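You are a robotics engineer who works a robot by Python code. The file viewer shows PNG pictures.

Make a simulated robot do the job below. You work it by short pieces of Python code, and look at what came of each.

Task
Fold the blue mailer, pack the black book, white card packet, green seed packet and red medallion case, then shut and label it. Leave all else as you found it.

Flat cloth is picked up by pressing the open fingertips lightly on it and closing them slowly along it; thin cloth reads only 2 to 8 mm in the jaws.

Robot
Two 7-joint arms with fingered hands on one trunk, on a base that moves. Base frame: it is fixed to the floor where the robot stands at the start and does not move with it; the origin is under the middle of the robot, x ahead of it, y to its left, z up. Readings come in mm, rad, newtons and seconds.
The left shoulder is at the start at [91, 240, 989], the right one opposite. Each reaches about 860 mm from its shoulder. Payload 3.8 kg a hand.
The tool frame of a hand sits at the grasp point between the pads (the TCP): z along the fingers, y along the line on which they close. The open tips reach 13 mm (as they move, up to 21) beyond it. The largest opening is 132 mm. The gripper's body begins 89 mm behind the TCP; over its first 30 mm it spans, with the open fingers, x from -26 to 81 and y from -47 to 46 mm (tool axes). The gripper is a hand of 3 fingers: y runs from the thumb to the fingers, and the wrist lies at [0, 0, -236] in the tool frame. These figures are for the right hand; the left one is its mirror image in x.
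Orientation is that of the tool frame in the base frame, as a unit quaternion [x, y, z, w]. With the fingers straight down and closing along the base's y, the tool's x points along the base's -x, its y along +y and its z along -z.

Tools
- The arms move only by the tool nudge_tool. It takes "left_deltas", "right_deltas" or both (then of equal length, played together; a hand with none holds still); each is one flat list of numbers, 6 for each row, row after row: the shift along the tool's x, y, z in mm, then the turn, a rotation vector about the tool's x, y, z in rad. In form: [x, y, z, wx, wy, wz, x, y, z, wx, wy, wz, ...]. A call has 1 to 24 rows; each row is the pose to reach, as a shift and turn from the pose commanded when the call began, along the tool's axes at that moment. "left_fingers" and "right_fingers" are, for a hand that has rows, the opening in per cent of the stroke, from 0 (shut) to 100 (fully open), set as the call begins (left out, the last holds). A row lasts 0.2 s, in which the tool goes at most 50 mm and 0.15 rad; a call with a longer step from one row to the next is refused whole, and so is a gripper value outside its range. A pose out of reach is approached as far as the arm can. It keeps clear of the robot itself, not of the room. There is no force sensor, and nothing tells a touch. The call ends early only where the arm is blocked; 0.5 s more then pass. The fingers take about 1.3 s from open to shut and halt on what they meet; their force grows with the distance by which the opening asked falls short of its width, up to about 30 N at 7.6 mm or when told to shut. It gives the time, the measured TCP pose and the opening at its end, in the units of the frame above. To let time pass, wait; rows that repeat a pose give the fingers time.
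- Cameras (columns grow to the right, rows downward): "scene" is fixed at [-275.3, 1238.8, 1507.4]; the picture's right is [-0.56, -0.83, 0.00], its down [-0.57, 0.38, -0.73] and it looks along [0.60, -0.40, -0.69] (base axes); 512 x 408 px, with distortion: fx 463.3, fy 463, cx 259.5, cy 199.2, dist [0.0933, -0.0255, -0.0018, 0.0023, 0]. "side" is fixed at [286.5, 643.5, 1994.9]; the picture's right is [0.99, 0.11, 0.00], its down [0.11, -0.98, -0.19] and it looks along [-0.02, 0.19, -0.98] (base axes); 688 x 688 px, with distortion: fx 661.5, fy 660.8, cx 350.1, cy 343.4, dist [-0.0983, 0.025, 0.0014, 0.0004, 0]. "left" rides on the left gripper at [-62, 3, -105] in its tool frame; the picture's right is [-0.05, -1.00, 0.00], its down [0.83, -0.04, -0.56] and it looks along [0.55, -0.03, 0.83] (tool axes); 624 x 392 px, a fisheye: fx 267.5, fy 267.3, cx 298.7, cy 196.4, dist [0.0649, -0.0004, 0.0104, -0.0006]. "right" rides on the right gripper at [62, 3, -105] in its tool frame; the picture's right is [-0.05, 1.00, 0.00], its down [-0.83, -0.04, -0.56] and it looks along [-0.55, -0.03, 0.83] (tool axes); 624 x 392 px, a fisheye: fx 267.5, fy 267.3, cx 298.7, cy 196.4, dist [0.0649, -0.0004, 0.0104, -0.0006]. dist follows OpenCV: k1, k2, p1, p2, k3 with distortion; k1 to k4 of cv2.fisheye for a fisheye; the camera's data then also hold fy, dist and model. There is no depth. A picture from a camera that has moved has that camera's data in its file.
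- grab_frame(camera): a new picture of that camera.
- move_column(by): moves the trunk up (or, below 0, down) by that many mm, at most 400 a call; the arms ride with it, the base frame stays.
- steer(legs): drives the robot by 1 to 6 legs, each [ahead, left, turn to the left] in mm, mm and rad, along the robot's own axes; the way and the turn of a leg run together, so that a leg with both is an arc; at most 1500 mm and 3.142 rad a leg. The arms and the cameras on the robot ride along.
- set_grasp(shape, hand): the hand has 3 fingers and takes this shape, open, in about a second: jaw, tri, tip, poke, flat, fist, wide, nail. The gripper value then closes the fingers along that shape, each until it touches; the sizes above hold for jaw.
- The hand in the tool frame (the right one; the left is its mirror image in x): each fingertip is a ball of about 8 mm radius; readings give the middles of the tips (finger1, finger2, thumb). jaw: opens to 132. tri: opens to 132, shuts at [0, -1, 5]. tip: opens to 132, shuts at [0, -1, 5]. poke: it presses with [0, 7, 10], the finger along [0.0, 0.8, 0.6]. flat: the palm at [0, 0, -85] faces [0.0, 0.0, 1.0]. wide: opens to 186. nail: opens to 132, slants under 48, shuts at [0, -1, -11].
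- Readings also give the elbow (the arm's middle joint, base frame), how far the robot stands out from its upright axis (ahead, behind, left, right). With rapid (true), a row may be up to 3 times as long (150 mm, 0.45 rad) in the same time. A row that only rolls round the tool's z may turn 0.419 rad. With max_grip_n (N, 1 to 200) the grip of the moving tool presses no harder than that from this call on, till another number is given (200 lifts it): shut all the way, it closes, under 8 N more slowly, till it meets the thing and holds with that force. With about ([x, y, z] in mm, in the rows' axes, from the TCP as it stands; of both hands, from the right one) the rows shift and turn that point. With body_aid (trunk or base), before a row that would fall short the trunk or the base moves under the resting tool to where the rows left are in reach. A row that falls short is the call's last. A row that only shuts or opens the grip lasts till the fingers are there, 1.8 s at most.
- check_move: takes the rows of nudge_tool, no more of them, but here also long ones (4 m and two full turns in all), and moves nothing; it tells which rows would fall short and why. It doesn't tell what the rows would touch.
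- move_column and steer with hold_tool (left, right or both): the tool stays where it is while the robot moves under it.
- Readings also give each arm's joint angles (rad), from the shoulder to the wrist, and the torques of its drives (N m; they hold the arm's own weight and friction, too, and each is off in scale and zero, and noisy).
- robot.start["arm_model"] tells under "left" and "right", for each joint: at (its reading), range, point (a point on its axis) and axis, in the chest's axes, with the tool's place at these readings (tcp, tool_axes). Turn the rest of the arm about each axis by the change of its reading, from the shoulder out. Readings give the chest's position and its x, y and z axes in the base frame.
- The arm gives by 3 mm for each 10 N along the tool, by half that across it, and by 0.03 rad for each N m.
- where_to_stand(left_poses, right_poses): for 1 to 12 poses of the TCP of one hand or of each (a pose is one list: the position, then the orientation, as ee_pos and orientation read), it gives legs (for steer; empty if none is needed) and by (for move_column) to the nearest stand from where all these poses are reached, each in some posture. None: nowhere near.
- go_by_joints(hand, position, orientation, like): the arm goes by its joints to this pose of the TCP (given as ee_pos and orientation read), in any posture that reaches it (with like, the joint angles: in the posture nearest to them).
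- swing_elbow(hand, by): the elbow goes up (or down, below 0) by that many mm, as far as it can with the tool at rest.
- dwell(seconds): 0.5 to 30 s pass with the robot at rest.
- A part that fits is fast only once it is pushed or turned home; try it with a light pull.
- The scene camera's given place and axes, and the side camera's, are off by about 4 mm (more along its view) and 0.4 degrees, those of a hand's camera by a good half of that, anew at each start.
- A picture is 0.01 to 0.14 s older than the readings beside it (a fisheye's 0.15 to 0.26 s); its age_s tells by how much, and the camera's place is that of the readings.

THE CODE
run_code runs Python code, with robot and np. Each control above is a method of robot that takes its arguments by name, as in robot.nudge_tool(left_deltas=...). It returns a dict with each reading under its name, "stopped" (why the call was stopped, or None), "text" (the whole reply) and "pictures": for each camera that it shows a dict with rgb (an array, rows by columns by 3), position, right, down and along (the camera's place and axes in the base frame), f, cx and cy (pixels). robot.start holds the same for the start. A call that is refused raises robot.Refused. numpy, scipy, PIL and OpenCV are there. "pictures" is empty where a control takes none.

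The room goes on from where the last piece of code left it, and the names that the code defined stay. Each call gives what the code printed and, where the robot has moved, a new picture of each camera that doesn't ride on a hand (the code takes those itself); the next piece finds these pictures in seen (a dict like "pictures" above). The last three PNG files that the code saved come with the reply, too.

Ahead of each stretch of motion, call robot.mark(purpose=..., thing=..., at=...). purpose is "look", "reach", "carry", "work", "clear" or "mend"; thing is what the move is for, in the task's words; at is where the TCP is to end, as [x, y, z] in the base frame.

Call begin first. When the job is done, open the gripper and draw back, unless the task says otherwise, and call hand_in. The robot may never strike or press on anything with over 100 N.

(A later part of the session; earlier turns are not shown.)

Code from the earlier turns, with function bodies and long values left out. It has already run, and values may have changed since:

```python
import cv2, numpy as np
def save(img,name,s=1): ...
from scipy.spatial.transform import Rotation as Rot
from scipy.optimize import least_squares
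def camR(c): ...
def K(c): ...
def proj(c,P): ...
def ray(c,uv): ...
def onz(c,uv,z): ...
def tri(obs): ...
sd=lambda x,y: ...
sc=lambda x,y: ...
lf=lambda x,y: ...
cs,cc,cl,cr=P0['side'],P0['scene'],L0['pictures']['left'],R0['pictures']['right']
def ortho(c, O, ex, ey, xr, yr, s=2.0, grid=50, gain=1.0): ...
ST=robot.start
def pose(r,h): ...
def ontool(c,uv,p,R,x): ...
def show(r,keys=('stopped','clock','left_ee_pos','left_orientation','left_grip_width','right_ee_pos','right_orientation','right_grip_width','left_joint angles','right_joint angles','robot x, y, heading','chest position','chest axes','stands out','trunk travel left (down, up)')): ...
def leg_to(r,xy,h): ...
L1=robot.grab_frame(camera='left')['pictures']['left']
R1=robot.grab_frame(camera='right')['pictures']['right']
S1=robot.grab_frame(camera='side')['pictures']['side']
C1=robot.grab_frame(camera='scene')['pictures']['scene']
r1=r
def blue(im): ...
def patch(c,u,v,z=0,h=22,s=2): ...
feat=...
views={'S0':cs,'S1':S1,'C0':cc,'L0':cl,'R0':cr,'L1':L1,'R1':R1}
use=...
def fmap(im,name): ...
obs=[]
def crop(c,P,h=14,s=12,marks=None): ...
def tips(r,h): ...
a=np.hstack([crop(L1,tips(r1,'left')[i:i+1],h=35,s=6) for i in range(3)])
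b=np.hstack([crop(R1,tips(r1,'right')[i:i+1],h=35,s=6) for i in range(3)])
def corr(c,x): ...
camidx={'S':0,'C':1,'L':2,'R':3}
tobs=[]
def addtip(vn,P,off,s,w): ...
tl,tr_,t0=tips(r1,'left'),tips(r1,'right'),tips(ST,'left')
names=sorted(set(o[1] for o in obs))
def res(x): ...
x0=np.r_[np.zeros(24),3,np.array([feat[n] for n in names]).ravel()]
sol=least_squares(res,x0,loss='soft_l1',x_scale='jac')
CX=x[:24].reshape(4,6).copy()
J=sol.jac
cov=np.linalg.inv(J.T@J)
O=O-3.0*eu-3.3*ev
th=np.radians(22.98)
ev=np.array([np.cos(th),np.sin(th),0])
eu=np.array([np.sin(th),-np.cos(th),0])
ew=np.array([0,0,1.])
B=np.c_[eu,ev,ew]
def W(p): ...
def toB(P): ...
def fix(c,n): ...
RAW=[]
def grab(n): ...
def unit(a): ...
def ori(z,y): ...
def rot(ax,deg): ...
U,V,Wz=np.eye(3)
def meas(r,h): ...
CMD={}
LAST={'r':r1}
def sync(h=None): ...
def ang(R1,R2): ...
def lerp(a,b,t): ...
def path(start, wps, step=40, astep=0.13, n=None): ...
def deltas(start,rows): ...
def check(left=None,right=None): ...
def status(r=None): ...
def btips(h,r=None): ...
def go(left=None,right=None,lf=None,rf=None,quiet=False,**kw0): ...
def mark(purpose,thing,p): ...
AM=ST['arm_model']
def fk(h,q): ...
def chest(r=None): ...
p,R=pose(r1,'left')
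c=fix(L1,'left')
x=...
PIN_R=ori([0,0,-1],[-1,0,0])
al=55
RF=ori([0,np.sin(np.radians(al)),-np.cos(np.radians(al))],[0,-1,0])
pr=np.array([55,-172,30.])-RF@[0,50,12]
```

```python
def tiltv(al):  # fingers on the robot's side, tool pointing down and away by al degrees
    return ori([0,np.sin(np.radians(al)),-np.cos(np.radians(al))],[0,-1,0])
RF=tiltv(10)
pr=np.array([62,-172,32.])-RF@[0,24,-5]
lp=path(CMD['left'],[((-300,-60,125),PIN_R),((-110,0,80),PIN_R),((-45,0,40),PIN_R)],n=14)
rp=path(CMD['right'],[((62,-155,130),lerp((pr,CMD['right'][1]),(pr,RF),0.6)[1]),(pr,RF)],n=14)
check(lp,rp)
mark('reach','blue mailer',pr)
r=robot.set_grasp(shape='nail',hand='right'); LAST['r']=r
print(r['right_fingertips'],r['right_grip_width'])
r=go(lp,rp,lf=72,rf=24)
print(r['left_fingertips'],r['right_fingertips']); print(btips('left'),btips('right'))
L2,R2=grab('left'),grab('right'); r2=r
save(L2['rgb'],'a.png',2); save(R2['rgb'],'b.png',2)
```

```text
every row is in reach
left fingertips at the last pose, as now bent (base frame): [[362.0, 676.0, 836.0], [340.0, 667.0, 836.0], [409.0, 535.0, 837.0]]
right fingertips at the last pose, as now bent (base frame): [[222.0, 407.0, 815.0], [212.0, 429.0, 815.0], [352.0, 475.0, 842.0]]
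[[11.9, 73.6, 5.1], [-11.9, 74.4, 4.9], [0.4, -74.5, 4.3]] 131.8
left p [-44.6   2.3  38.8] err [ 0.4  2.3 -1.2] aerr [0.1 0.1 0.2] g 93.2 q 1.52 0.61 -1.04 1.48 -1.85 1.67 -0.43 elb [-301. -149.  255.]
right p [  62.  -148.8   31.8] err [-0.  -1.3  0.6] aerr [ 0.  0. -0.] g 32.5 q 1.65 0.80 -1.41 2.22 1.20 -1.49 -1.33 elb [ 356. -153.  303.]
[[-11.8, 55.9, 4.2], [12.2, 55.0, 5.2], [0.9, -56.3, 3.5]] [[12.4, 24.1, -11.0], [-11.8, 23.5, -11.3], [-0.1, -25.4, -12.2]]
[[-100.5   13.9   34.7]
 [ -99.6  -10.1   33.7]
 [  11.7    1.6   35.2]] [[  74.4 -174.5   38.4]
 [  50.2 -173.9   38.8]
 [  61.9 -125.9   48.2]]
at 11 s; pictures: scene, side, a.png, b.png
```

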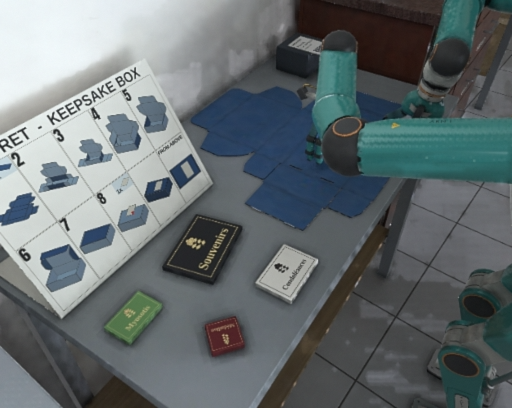

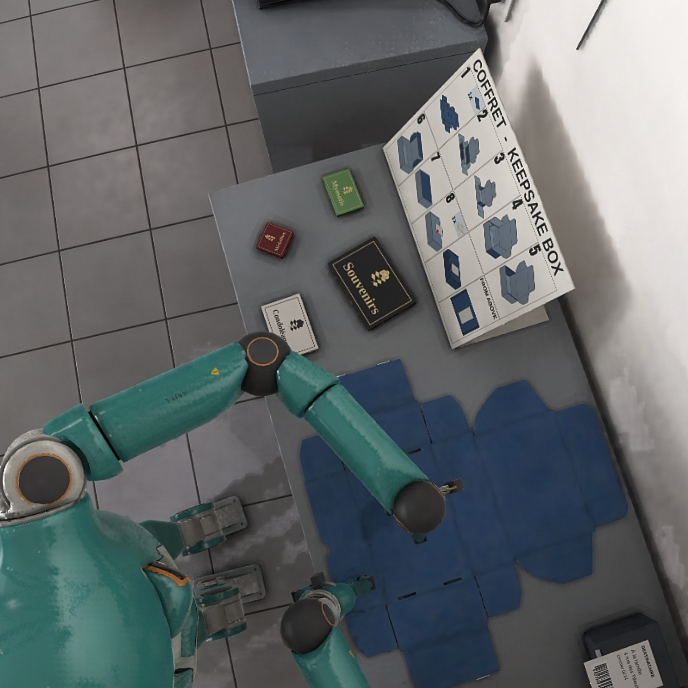

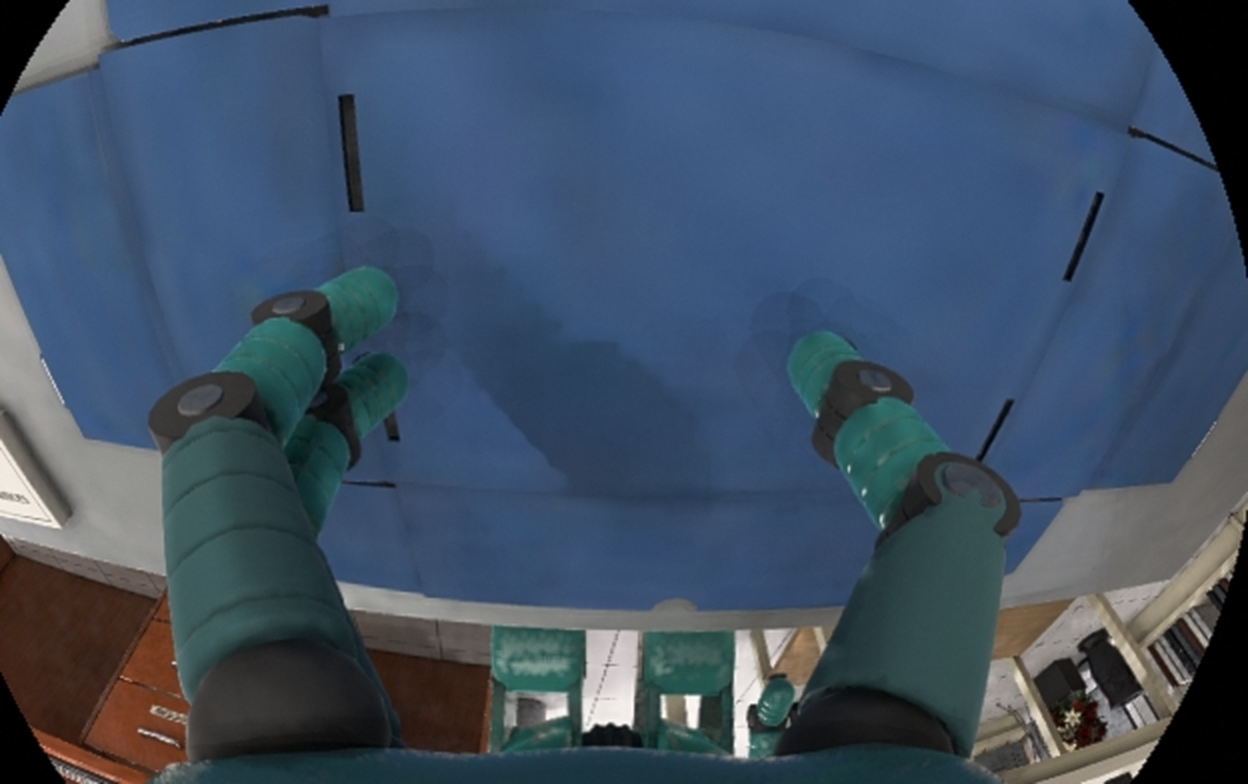

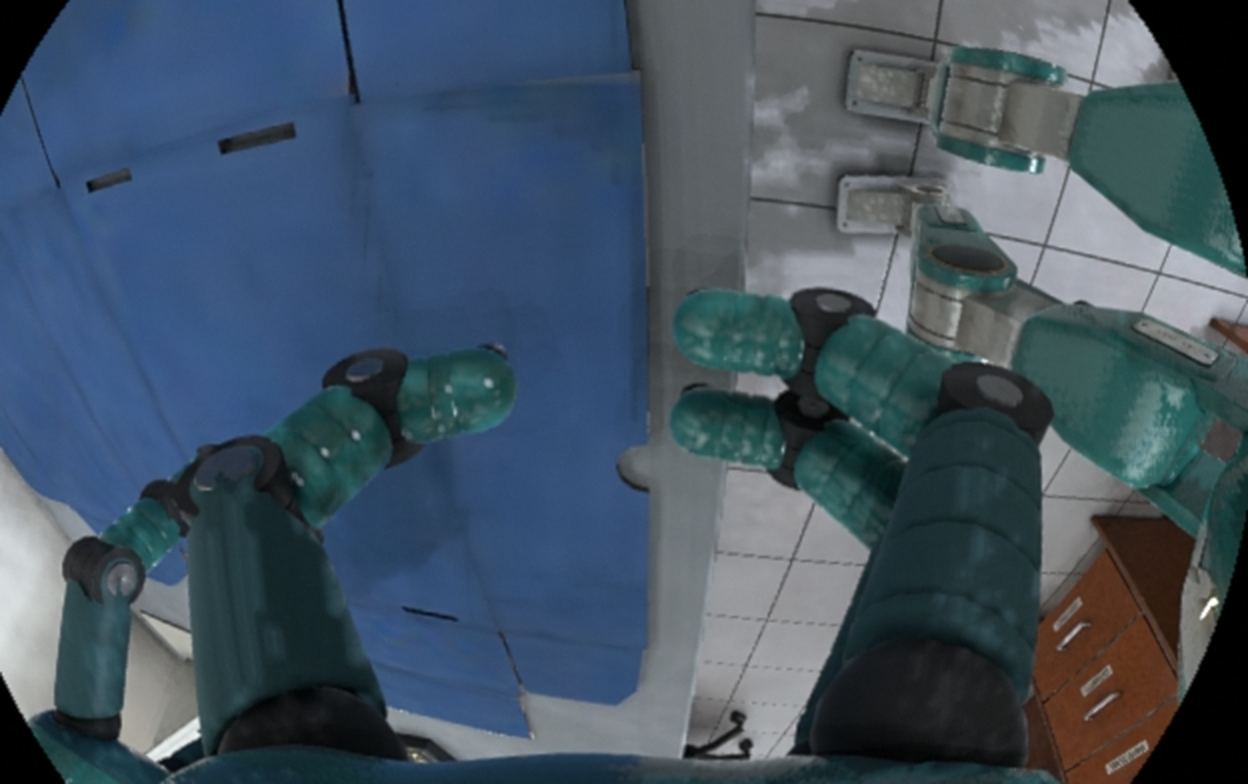

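```python
p,R=pose(r2,'right')
for n,uv,x in [('f mid',(999,387),23),('f dist',(834,302),21),('f tip',(714,330),12),('f2 tip',(708,425),-12),('f nail',(694,291),16),('th mid',(226,470),12),('th dist',(365,370),10),('th tip',(474,388),0),('th nail',(497,347),4)]:
    print(n,ontool(R2,((uv[0]+.5)/2-.5,(uv[1]+.5)/2-.5),p,R,x))
p,R=pose(r2,'left')
for n,uv,x in [('f mid',(200,400),-23),('f dist',(288,305),-21),('f tip',(366,298),-12),('th mid',(972,481),-12),('th dist',(876,380),-10)]:
    print(n,ontool(L2,((uv[0]+.5)/2-.5,(uv[1]+.5)/2-.5),p,R,x))
def top(c,ur,vr,w=2,s=3,gain=1.3,grid=20): return ortho(c,O+[0,0,w],eu,ev,ur,vr,s,grid=grid,gain=gain)
save(top(R2,(-220,220),(-200,100)),'a.png'); save(top(L2,(-220,220),(-200,100)),'b.png')
save(R2['rgb'][120:260,150:480],'c.png',4)
```

```text
f mid [ 23.   57.6 -52.1]
f dist [ 21.   44.4 -20.3]
f tip [ 12.   23.9 -13.1]
f2 tip [-12.   24.5 -12.2]
f nail [16.  21.4 -3.1]
th mid [ 12.  -57.5 -51.2]
th dist [ 10.  -44.8 -19.3]
th tip [  0.  -25.4 -12. ]
th nail [  4.  -21.5  -1.9]
f mid [-23.   54.3 -56. ]
f dist [-21.   58.6 -22.4]
f tip [-12.   53.1   0.8]
th mid [-12.  -58.6 -53.4]
th dist [-10.  -56.2 -20.9]
at 11 s; pictures: a.png, b.png, c.png
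```

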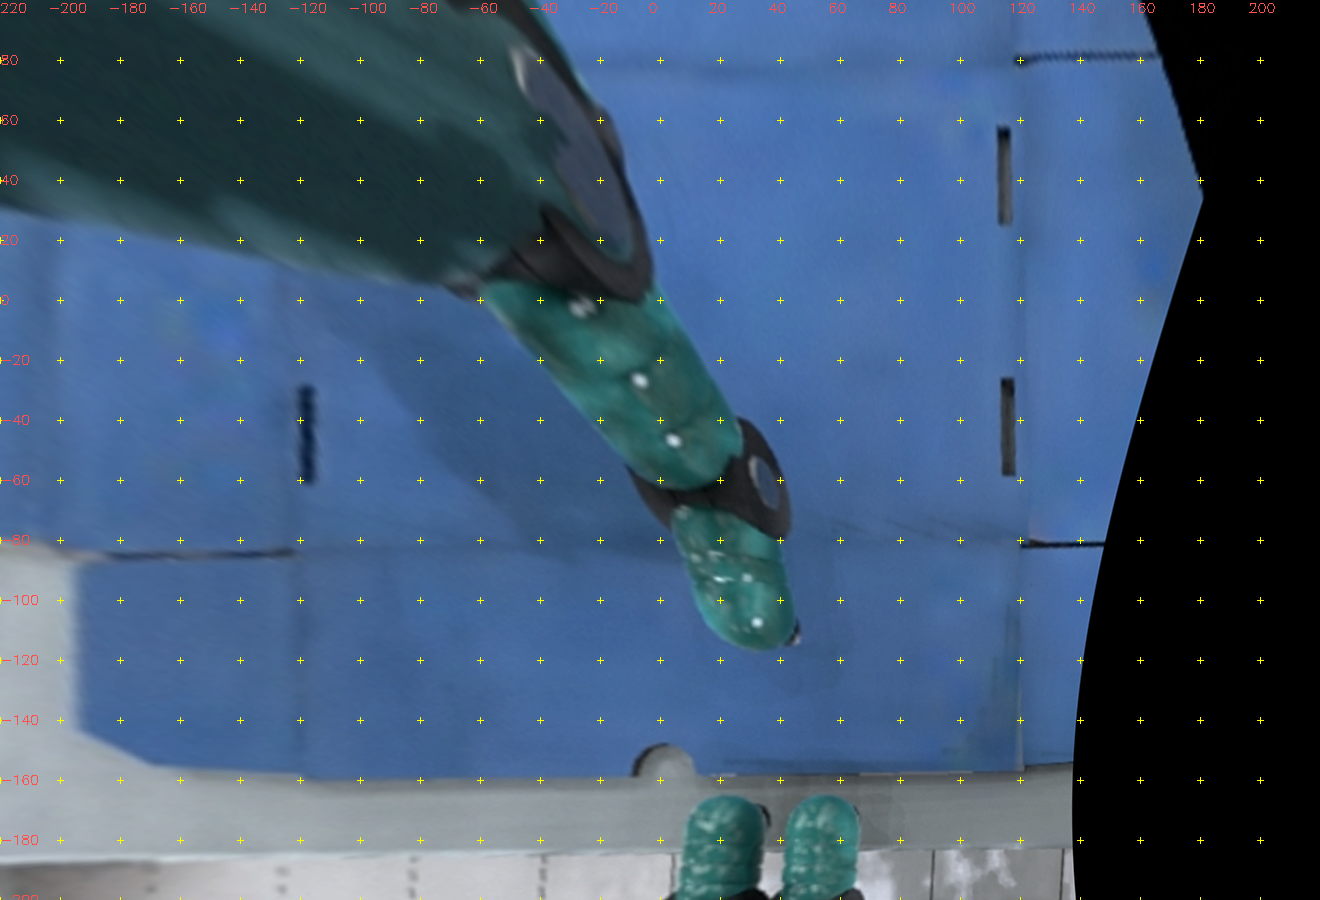

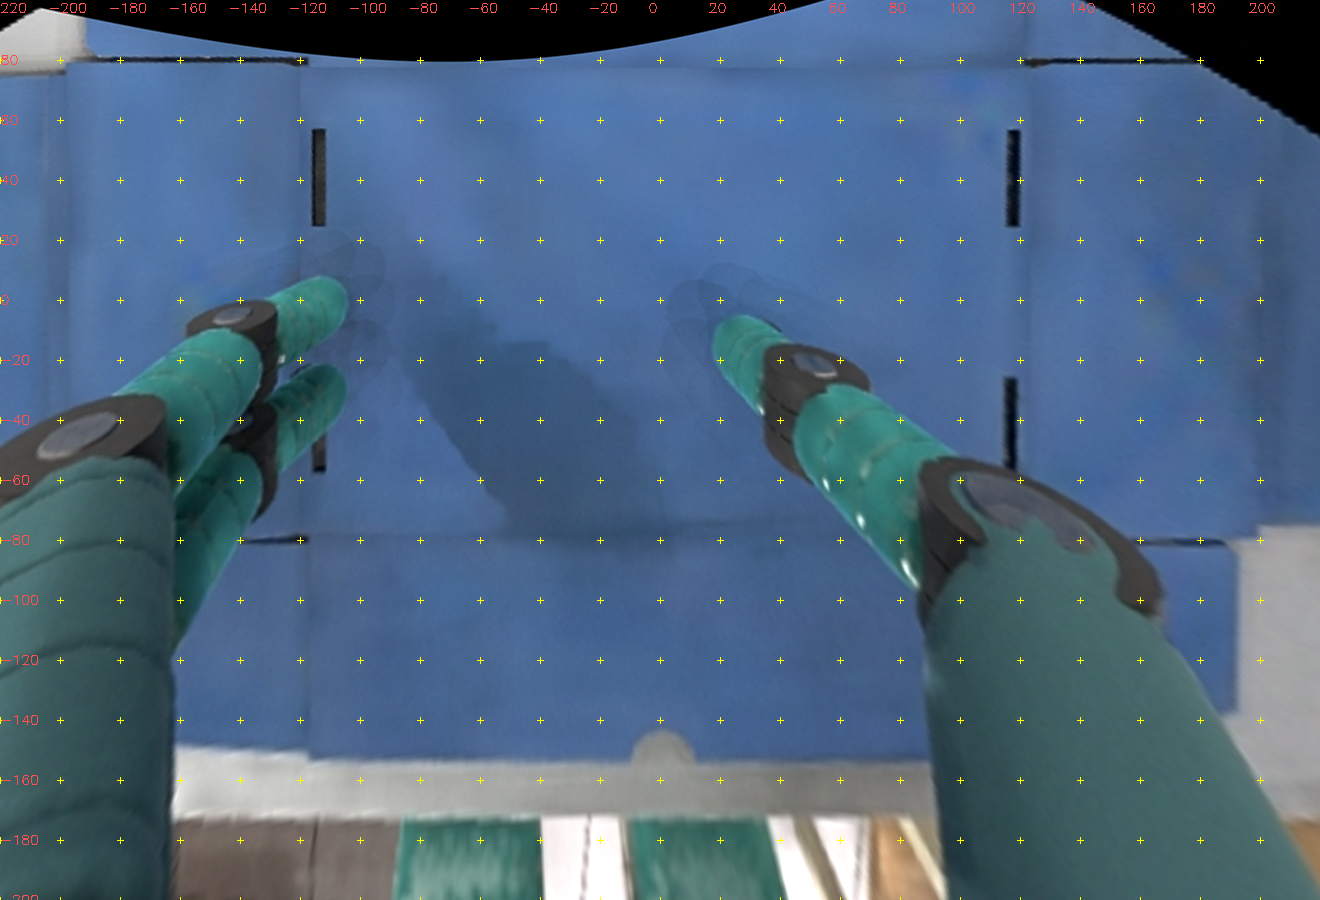

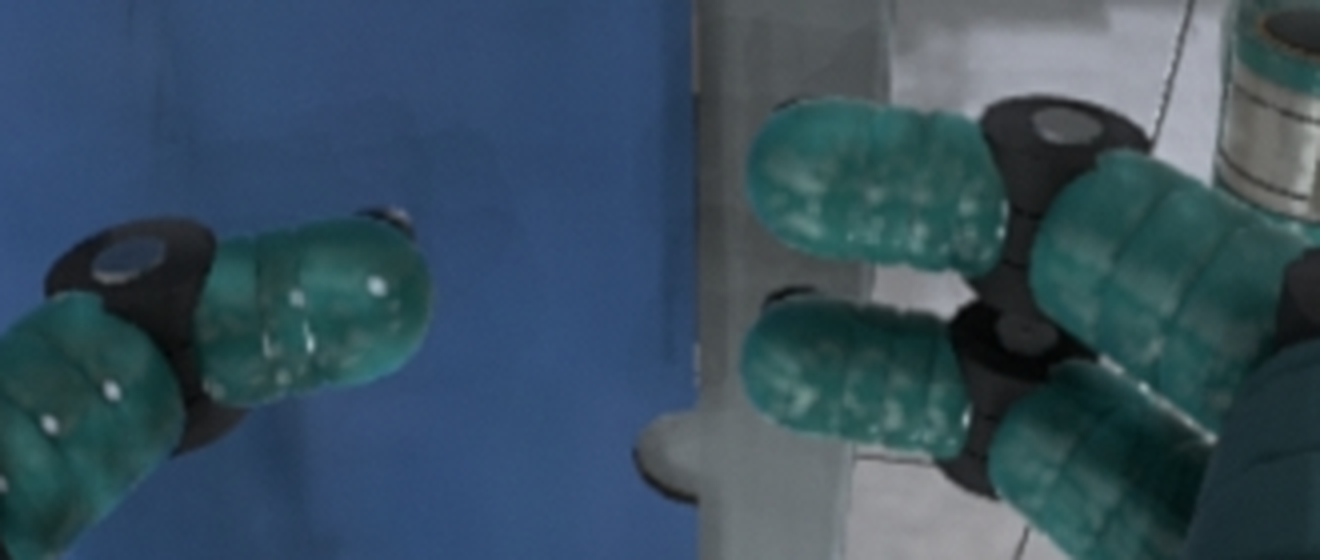

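```python
sync()
NAIL=np.array([0,20.,-2.])
def at(point,R,tp): return (np.array(point,float)-R@np.array(tp,float),R)
RF=tiltv(8)
lp=path(CMD['left'],[((-45,0,18),PIN_R)],n=2); lp+=path(lp[-1],[((-45,0,9),PIN_R)],n=3)
rp=path(CMD['right'],[at((62,-166,5),RF,NAIL)],n=2); rp+=path(rp[-1],[at((62,-166,-3),RF,NAIL)],n=3)
mark('reach','blue mailer',rp[-1][0])
r=go(lp,rp)
print(r['left_fingertips'],r['right_fingertips']); print(btips('left'),btips('right'))
p,R=meas(r,'right'); print('nail',p+R@NAIL)
R3=grab('right'); save(R3['rgb'],'b.png',2)
```

```text
left p [-43.1  -0.   14.9] err [ 1.9 -0.   5.9] aerr [-0.   0.4 -0.2] g 93.2 q 1.49 0.59 -1.07 1.46 -1.88 1.63 -0.45 elb [-299. -151.  242.]
right p [  62.6 -147.1   -2.5] err [ 0.6 -1.2 -0.3] aerr [ 0.2  0.1 -0.2] g 32.6 q 1.59 0.78 -1.45 2.16 1.15 -1.45 -1.37 elb [ 354. -157.  283.]
[[-11.8, 55.9, 4.2], [12.2, 55.0, 5.2], [-0.5, -57.0, 4.4]] [[12.4, 24.1, -11.0], [-11.8, 23.5, -11.3], [-0.1, -25.4, -12.2]]
[[-98.9  12.   11. ]
 [-98.1 -12.   10.1]
 [ 13.9   0.2  10.1]] [[  74.9 -172.6    4.9]
 [  50.7 -172.     5.3]
 [  62.6 -123.7   13.2]]
nail [  62.5 -167.2   -3.4]
at 13 s; pictures: scene, side, b.png
```

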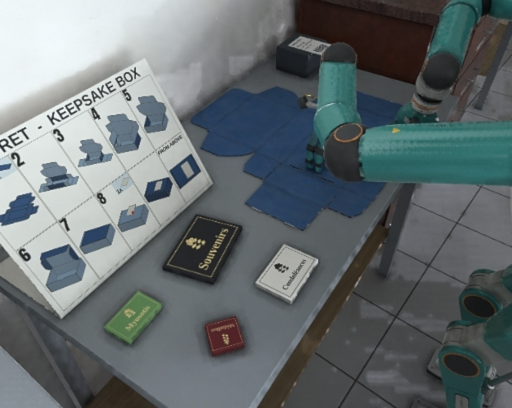

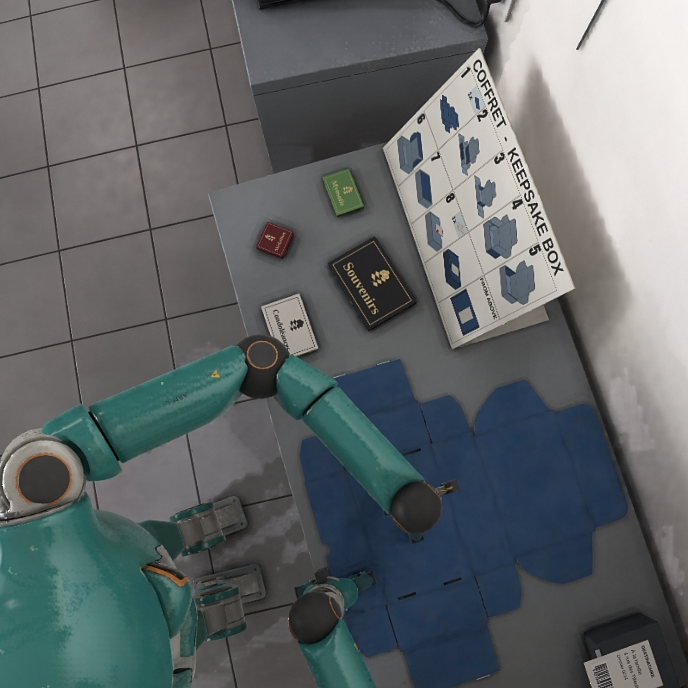

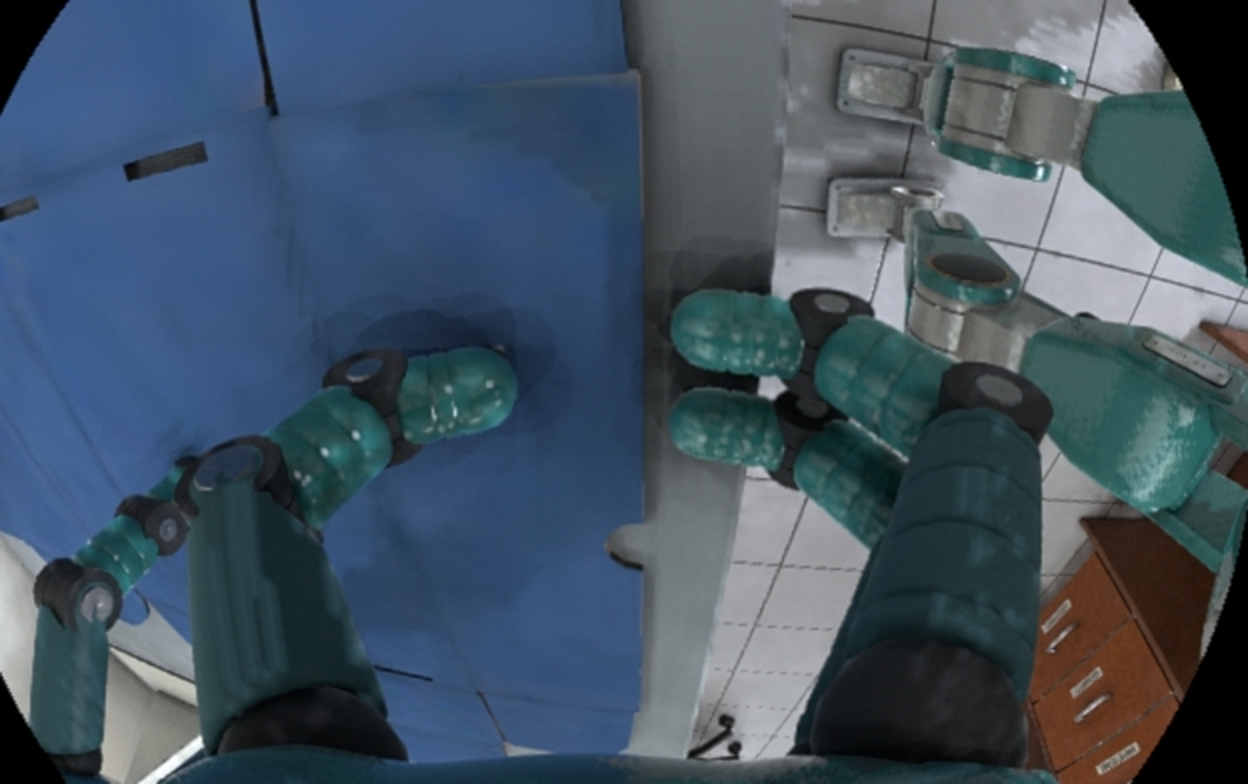

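```python
r3=r
for h in ('left','right'): print(h,r2[h+'_joint torques'],r3[h+'_joint torques'])
def force(h,ra,rb):
    p,R,pts,axs=fk(h,rb[h+'_joint angles']); cp,cR=chest(rb)
    J=np.array([np.cross(a,p-q) for a,q in zip(axs,pts)])/1000
    dt=np.array(rb[h+'_joint torques'])-np.array(ra[h+'_joint torques'])
    return -(cR@np.linalg.lstsq(J,dt,rcond=None)[0])
print(force('left',r2,r3),force('right',r2,r3))
h2=lambda x,y:((x+.5)/2-.5,(y+.5)/2-.5)
for n,a,b in [('slot a',(293,123),(204,142)),('slot b',(296,137),(207,158)),('slot c',(218,141),(123,165)),('cut',(358,101),(275,115)),('corner',(640,71),(640,71)),('notch',(648,446),(643,524))]:
    X,e=tri([(R2,h2(*a)),(R3,h2(*b))]); print(n,toB(X),e, toB(onz(R3,h2(*b),802)))
a=R2['rgb'][130:250,200:460]; b=R3['rgb'][130:250,200:460]
save(np.clip(np.vstack([a,b])*1.8,0,255).astype(np.uint8),'a.png',5)
L3=grab('left'); save(L3['rgb'],'b.png',2)
```

```text
left [16.34, 3.77, 6.56, 2.35, -0.07, -0.1, -0.08] [11.29, 2.37, 3.05, 1.0, 0.08, -0.28, -0.18]
right [12.9, 3.74, 5.41, 0.76, -0.18, 0.02, 0.07] [12.46, 3.3, 4.62, 0.48, 0.07, -0.12, 0.05]
[-1.3 -0.8 12. ] [0.2 0.1 2.2]
slot a [118.4 -46.  -12.9] [array([-0.2, -1.4]), array([0.3, 1.6])] [119.6 -59.8   0. ]
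slot b [114.1 -47.7 -10.8] [array([-0.3, -1.6]), array([0.4, 1.9])] [115.8 -59.3   0. ]
slot c [118.5 -15.2  -8.3] [array([-0.3, -1.6]), array([0.4, 1.8])] [119.7 -26.8   0. ]
cut [121.  -72.6 -12.4] [array([-0.1, -1. ]), array([0.2, 1.2])] [121.6 -82.9   0. ]
corner [ 121.7 -164.6   76.6] [array([-0. , -0.1]), array([0. , 0.3])] [ 121.1 -159.5    0. ]
notch [  10.2 -158.7    0.6] [array([ 0.7, -0.1]), array([-0.9,  0.1])] [   9.7 -159.1    0. ]
at 13 s; pictures: a.png, b.png
```

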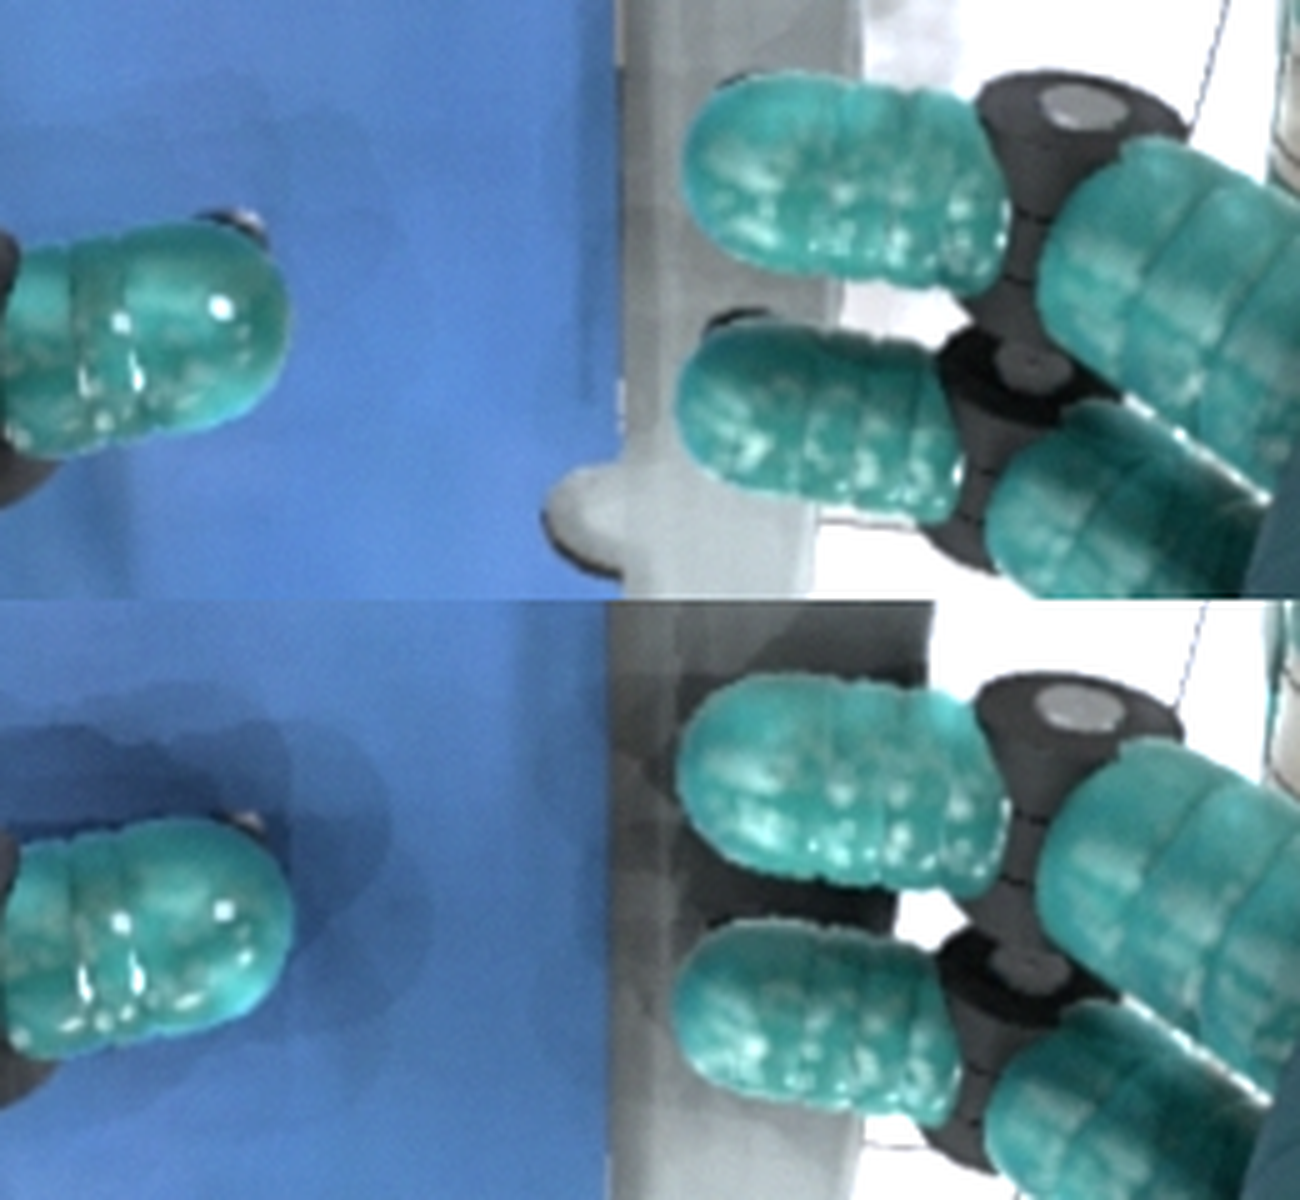

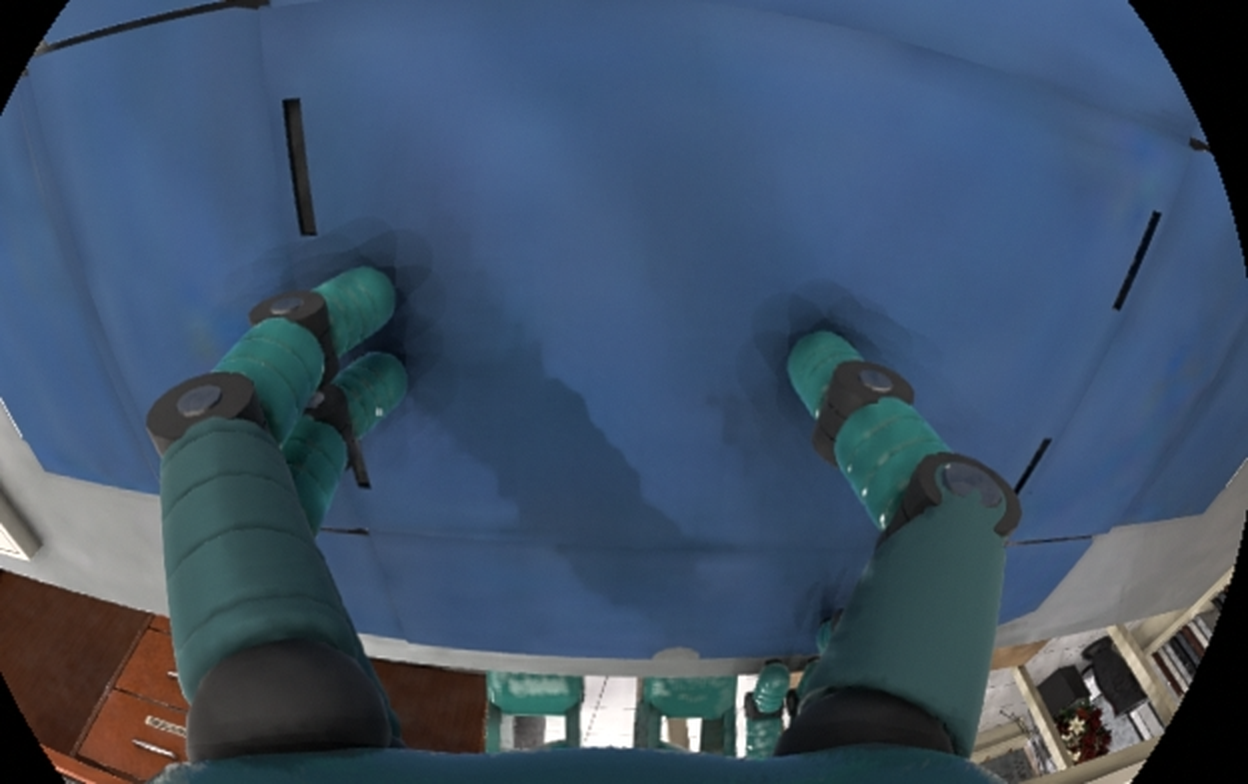

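```python
mark('work','blue mailer',at((62,-150,20),RF,NAIL)[0])
rp=[at((62,v,-4.8),RF,NAIL) for v in (-164,-160,-156.5,-153.5,-153.5)]
r=go(right=rp); p,R=meas(r,'right'); print('nail',p+R@NAIL,r['right_fingertips'],force('right',r2,r))
R4=grab('right')
def arcF(deg,rad,u=62,off=0,v0=-81.5,w0=-2):
    a=np.radians(deg); return np.array([u,v0-rad*np.cos(a)-off*np.sin(a),w0+rad*np.sin(a)-off*np.cos(a)])
rp=[at(arcF(d,72),RF,NAIL) for d in (1,5,10,16)]
r=go(right=rp); p,R=meas(r,'right'); print('nail',p+R@NAIL,r['right_fingertips'],force('right',r2,r))
R5=grab('right'); save(R4['rgb'],'a.png',2); save(R5['rgb'],'b.png',2)
```

```text
left p [-43.4  -0.1  14.9] err [ 1.6 -0.1  5.9] aerr [ 0.1  0.3 -0.2] g 94.8 q 1.49 0.59 -1.07 1.46 -1.88 1.63 -0.45 elb [-299. -151.  242.]
right p [  61.5 -137.7   -0.8] err [-0.5 -4.2  3.2] aerr [-0.7  0.3  0.2] g 32.4 q 1.59 0.78 -1.44 2.12 1.18 -1.43 -1.42 elb [ 356. -156.  287.]
nail [  61.6 -157.8   -1.4] [[11.5, 25.1, -10.3], [-12.2, 24.8, -10.7], [-0.1, -25.4, -12.2]] [-0.9 -8.1  8.9]
left p [-43.2   0.4  14.9] err [1.8 0.4 5.9] aerr [-0.1  0.6 -0.2] g 94.3 q 1.50 0.59 -1.07 1.46 -1.88 1.63 -0.45 elb [-300. -152.  242.]
right p [  63.2 -129.4   18.1] err [ 1.2  1.3 -0.5] aerr [-0.   0.2  0. ] g 30.5 q 1.62 0.80 -1.41 2.13 1.22 -1.45 -1.43 elb [ 357. -154.  297.]
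nail [  63.2 -149.4   17.3] [[11.9, 23.1, -10.4], [-11.6, 22.7, -10.8], [-0.1, -25.4, -12.2]] [-0.8 -1.4 -2.3]
at 16 s; pictures: scene, side, a.png, b.png
```

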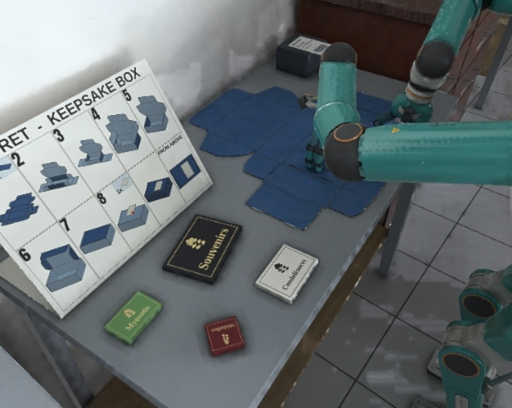

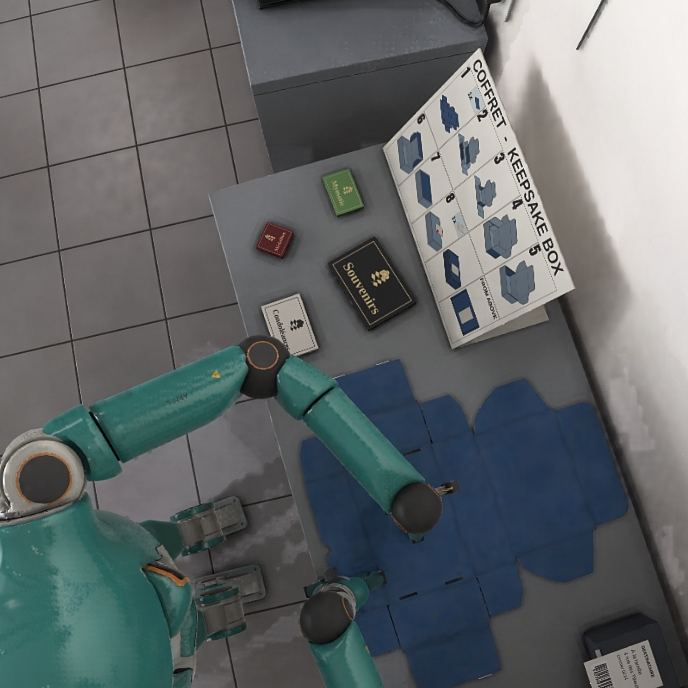

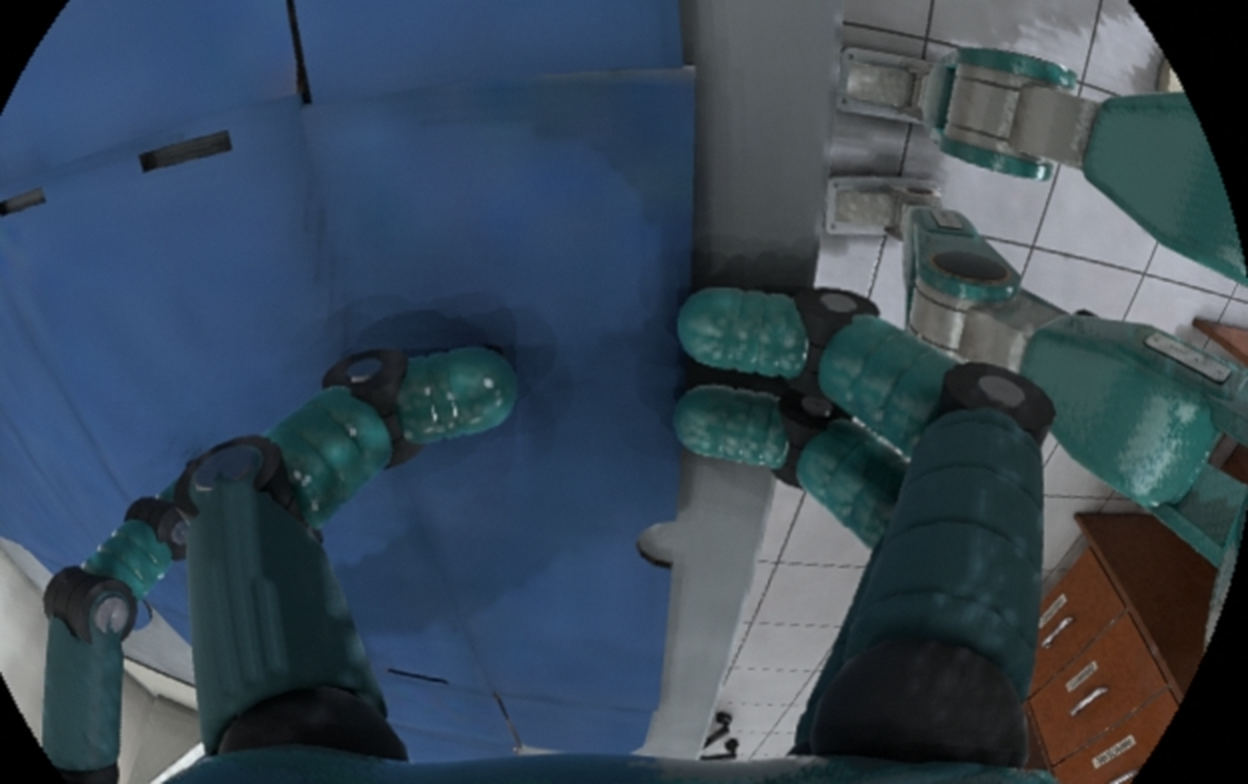

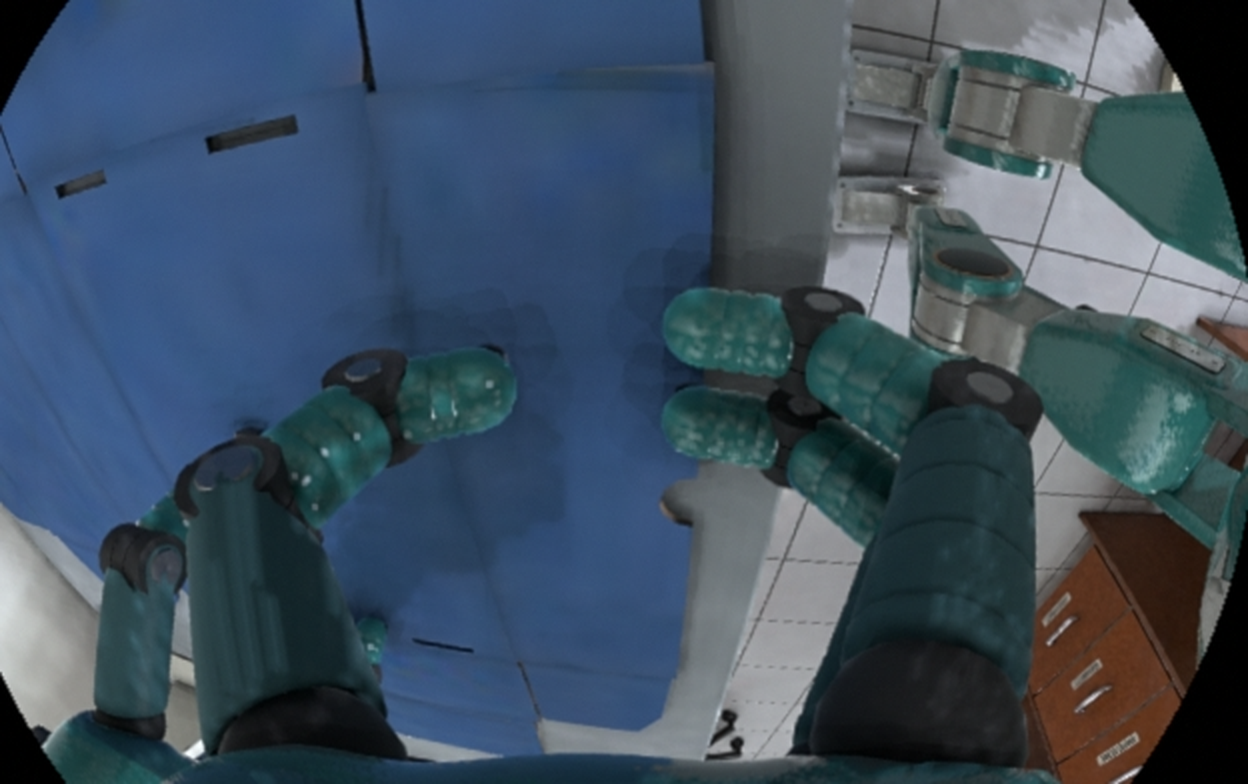

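```python
SL={'LB':(-116.3,41.7),'LF':(-116.3,-41.7),'RB':(116.3,41.7),'RF':(116.3,-41.7)}
BP=np.array([0.,0.,0.])   # pose of the box in the table frame: u, v, yaw (deg)
def bp(p,P=None):
    P=BP if P is None else P
    return rot(Wz,P[2])@np.array(p,float)+[P[0],P[1],0]
def bR(R): return rot(Wz,BP[2])@R
def slotfind(c,names,w=0.5,h=26):
    out={}
    for n in names:
        q=bp([*SL[n],w]); im=ortho(c,W(q),B@bR(U),B@bR(V),(-h,h),(-h-8,h+8),4,grid=0)
        g=blue(im); g=cv2.GaussianBlur(g.astype(np.float32),(0,0),1.5)
        T=np.ones((160,48),np.float32); T[16:-16,15:-15]=0
        m=cv2.matchTemplate(g,T,cv2.TM_CCOEFF_NORMED); _,mx,_,loc=cv2.minMaxLoc(m)
        d=np.array([(loc[0]+23.5)/4-h,h+8-(loc[1]+79.5)/4,0]); out[n]=(q+bR(d),mx)
    return out
def fitpose(found,thr=0.45):
    ns=[n for n in found if found[n][1]>thr]
    f=lambda x:np.concatenate([(bp([*SL[n],0],x)-found[n][0])[:2] for n in ns])
    s=least_squares(f,BP); return s.x,ns,s.fun
L4=grab('left'); S4=grab('side')
for c,ns in ((L4,SL),(R5,['RB','RF','LF']),(S4,['LF','RB','RF'])):
    f=slotfind(c,ns); print({k:(v[0][:2].round(1).tolist(),round(v[1],2)) for k,v in f.items()}); print(fitpose(f))
save(top(S4,(-330,330),(-220,420),w=0.5,s=2,grid=50,gain=1.8),'a.png')
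```

```text
{'LB': ([-116.4, 40.1], 0.89), 'LF': ([-116.9, -43.1], 0.64), 'RB': ([116.7, 41.1], 0.51), 'RF': ([131.2, -27.6], 0.41)}
(array([-0.1, -1.1,  0.1]), ['LB', 'LF', 'RB'], array([-0.1,  0.2,  0.6, -0. , -0.6, -0.2]))
{'RB': ([119.7, 44.8], 0.87), 'RF': ([120.2, -39.6], 0.91), 'LF': ([-113.4, -43.1], 0.7)}
(array([3.2, 0.7, 0.9]), ['RB', 'RF', 'LF'], array([-0.9, -0.7, -0.1,  0.3,  0.9,  0.3]))
{'LF': ([-134.7, -46.8], 0.3), 'RB': ([116.4, 46.3], 0.74), 'RF': ([116.4, -42.3], 0.67)}
(array([0.1, 2. , 0. ]), ['RB', 'RF'], array([-0. , -2.6,  0. ,  2.6]))
at 16 s; pictures: a.png
```

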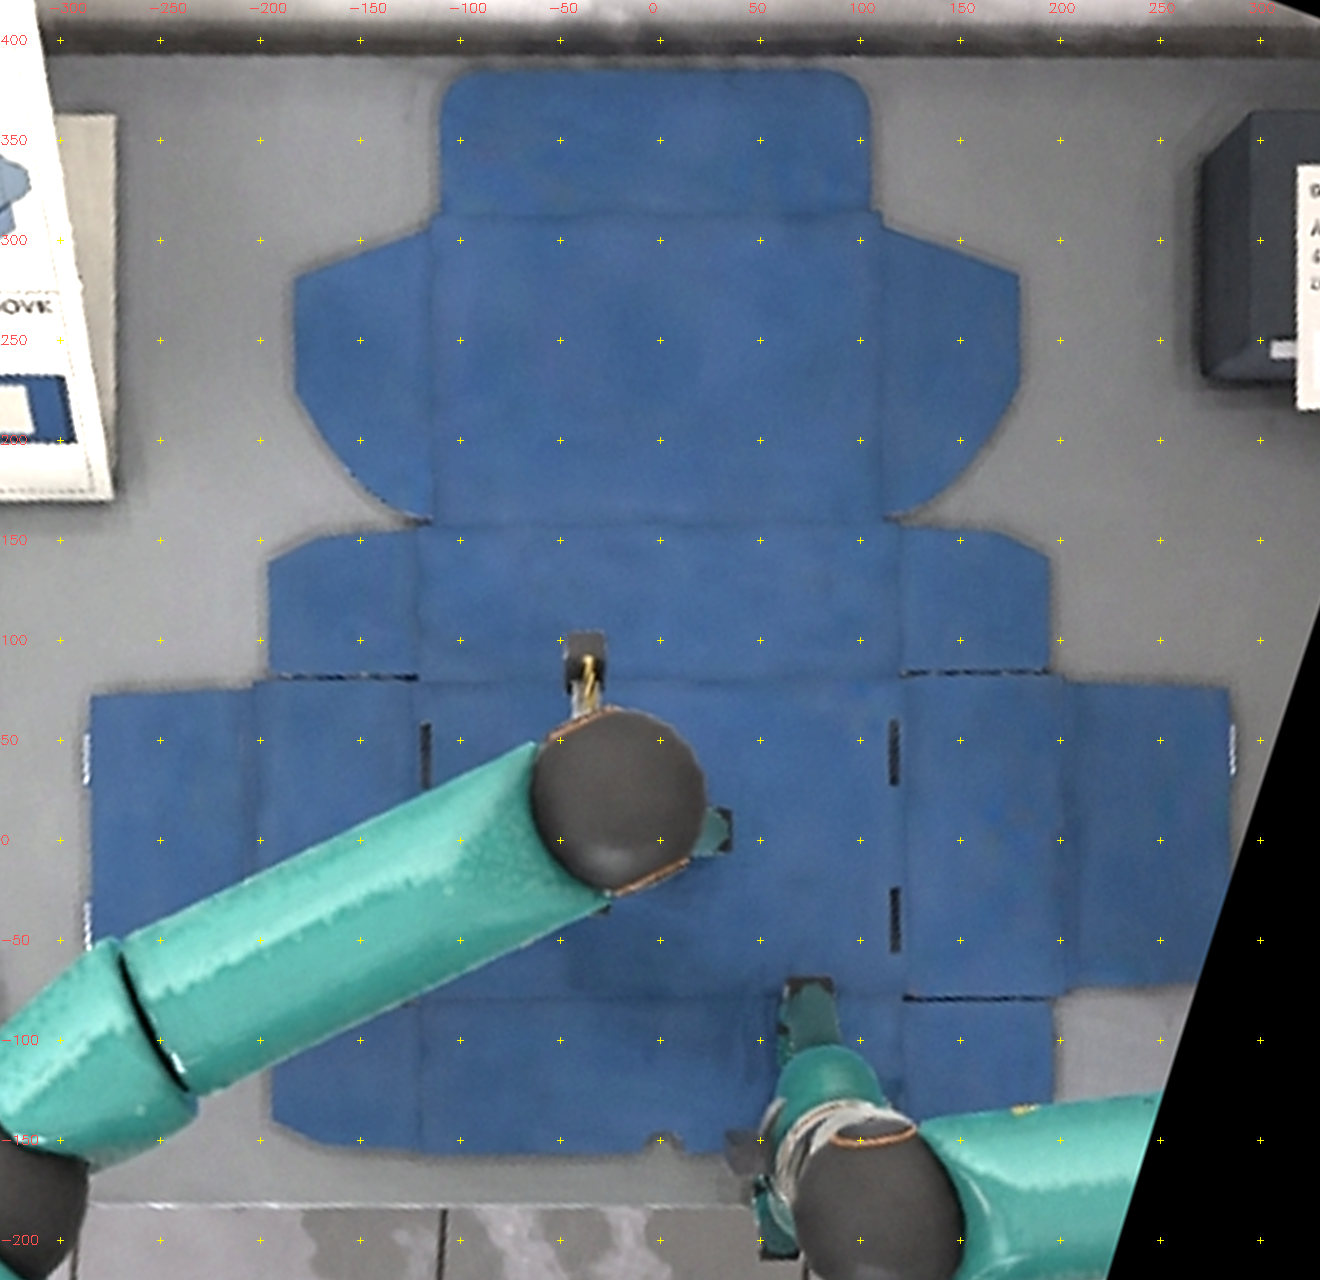

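```python
BALL=np.array([0,29.,-11.])
RF=tiltv(27)
p0=CMD['left'][0].copy()
lp=path(CMD['left'],[(p0+[0,-50,0],rot(Wz,-0.4)@PIN_R)],n=8)
rp=path(CMD['right'],[at((92,-222,24),RF,BALL)],n=8)
chk=rp+[at((92,-222,-11.5),RF,BALL),at((92,-198,-11.5),RF,BALL)]
check(lp+[lp[-1]]*2,chk)
```

```text
right hand would fall short: row 8 (row 8: joint 4 at its end (1 is at the shoulder); short by 8.0 mm and 0.035 rad; another posture of the arm reaches the last pose; with body_aid the robot looks for a place from which the rows are in reach)
left fingertips at the last pose, as now bent (base frame): [[321.0, 639.0, 807.0], [299.0, 631.0, 807.0], [353.0, 531.0, 808.0]]
right fingertips at the last pose, as now bent (base frame): [[259.0, 391.0, 793.0], [250.0, 413.0, 793.0], [294.0, 418.0, 815.0]]
at 16 s; pictures: scene, side
```

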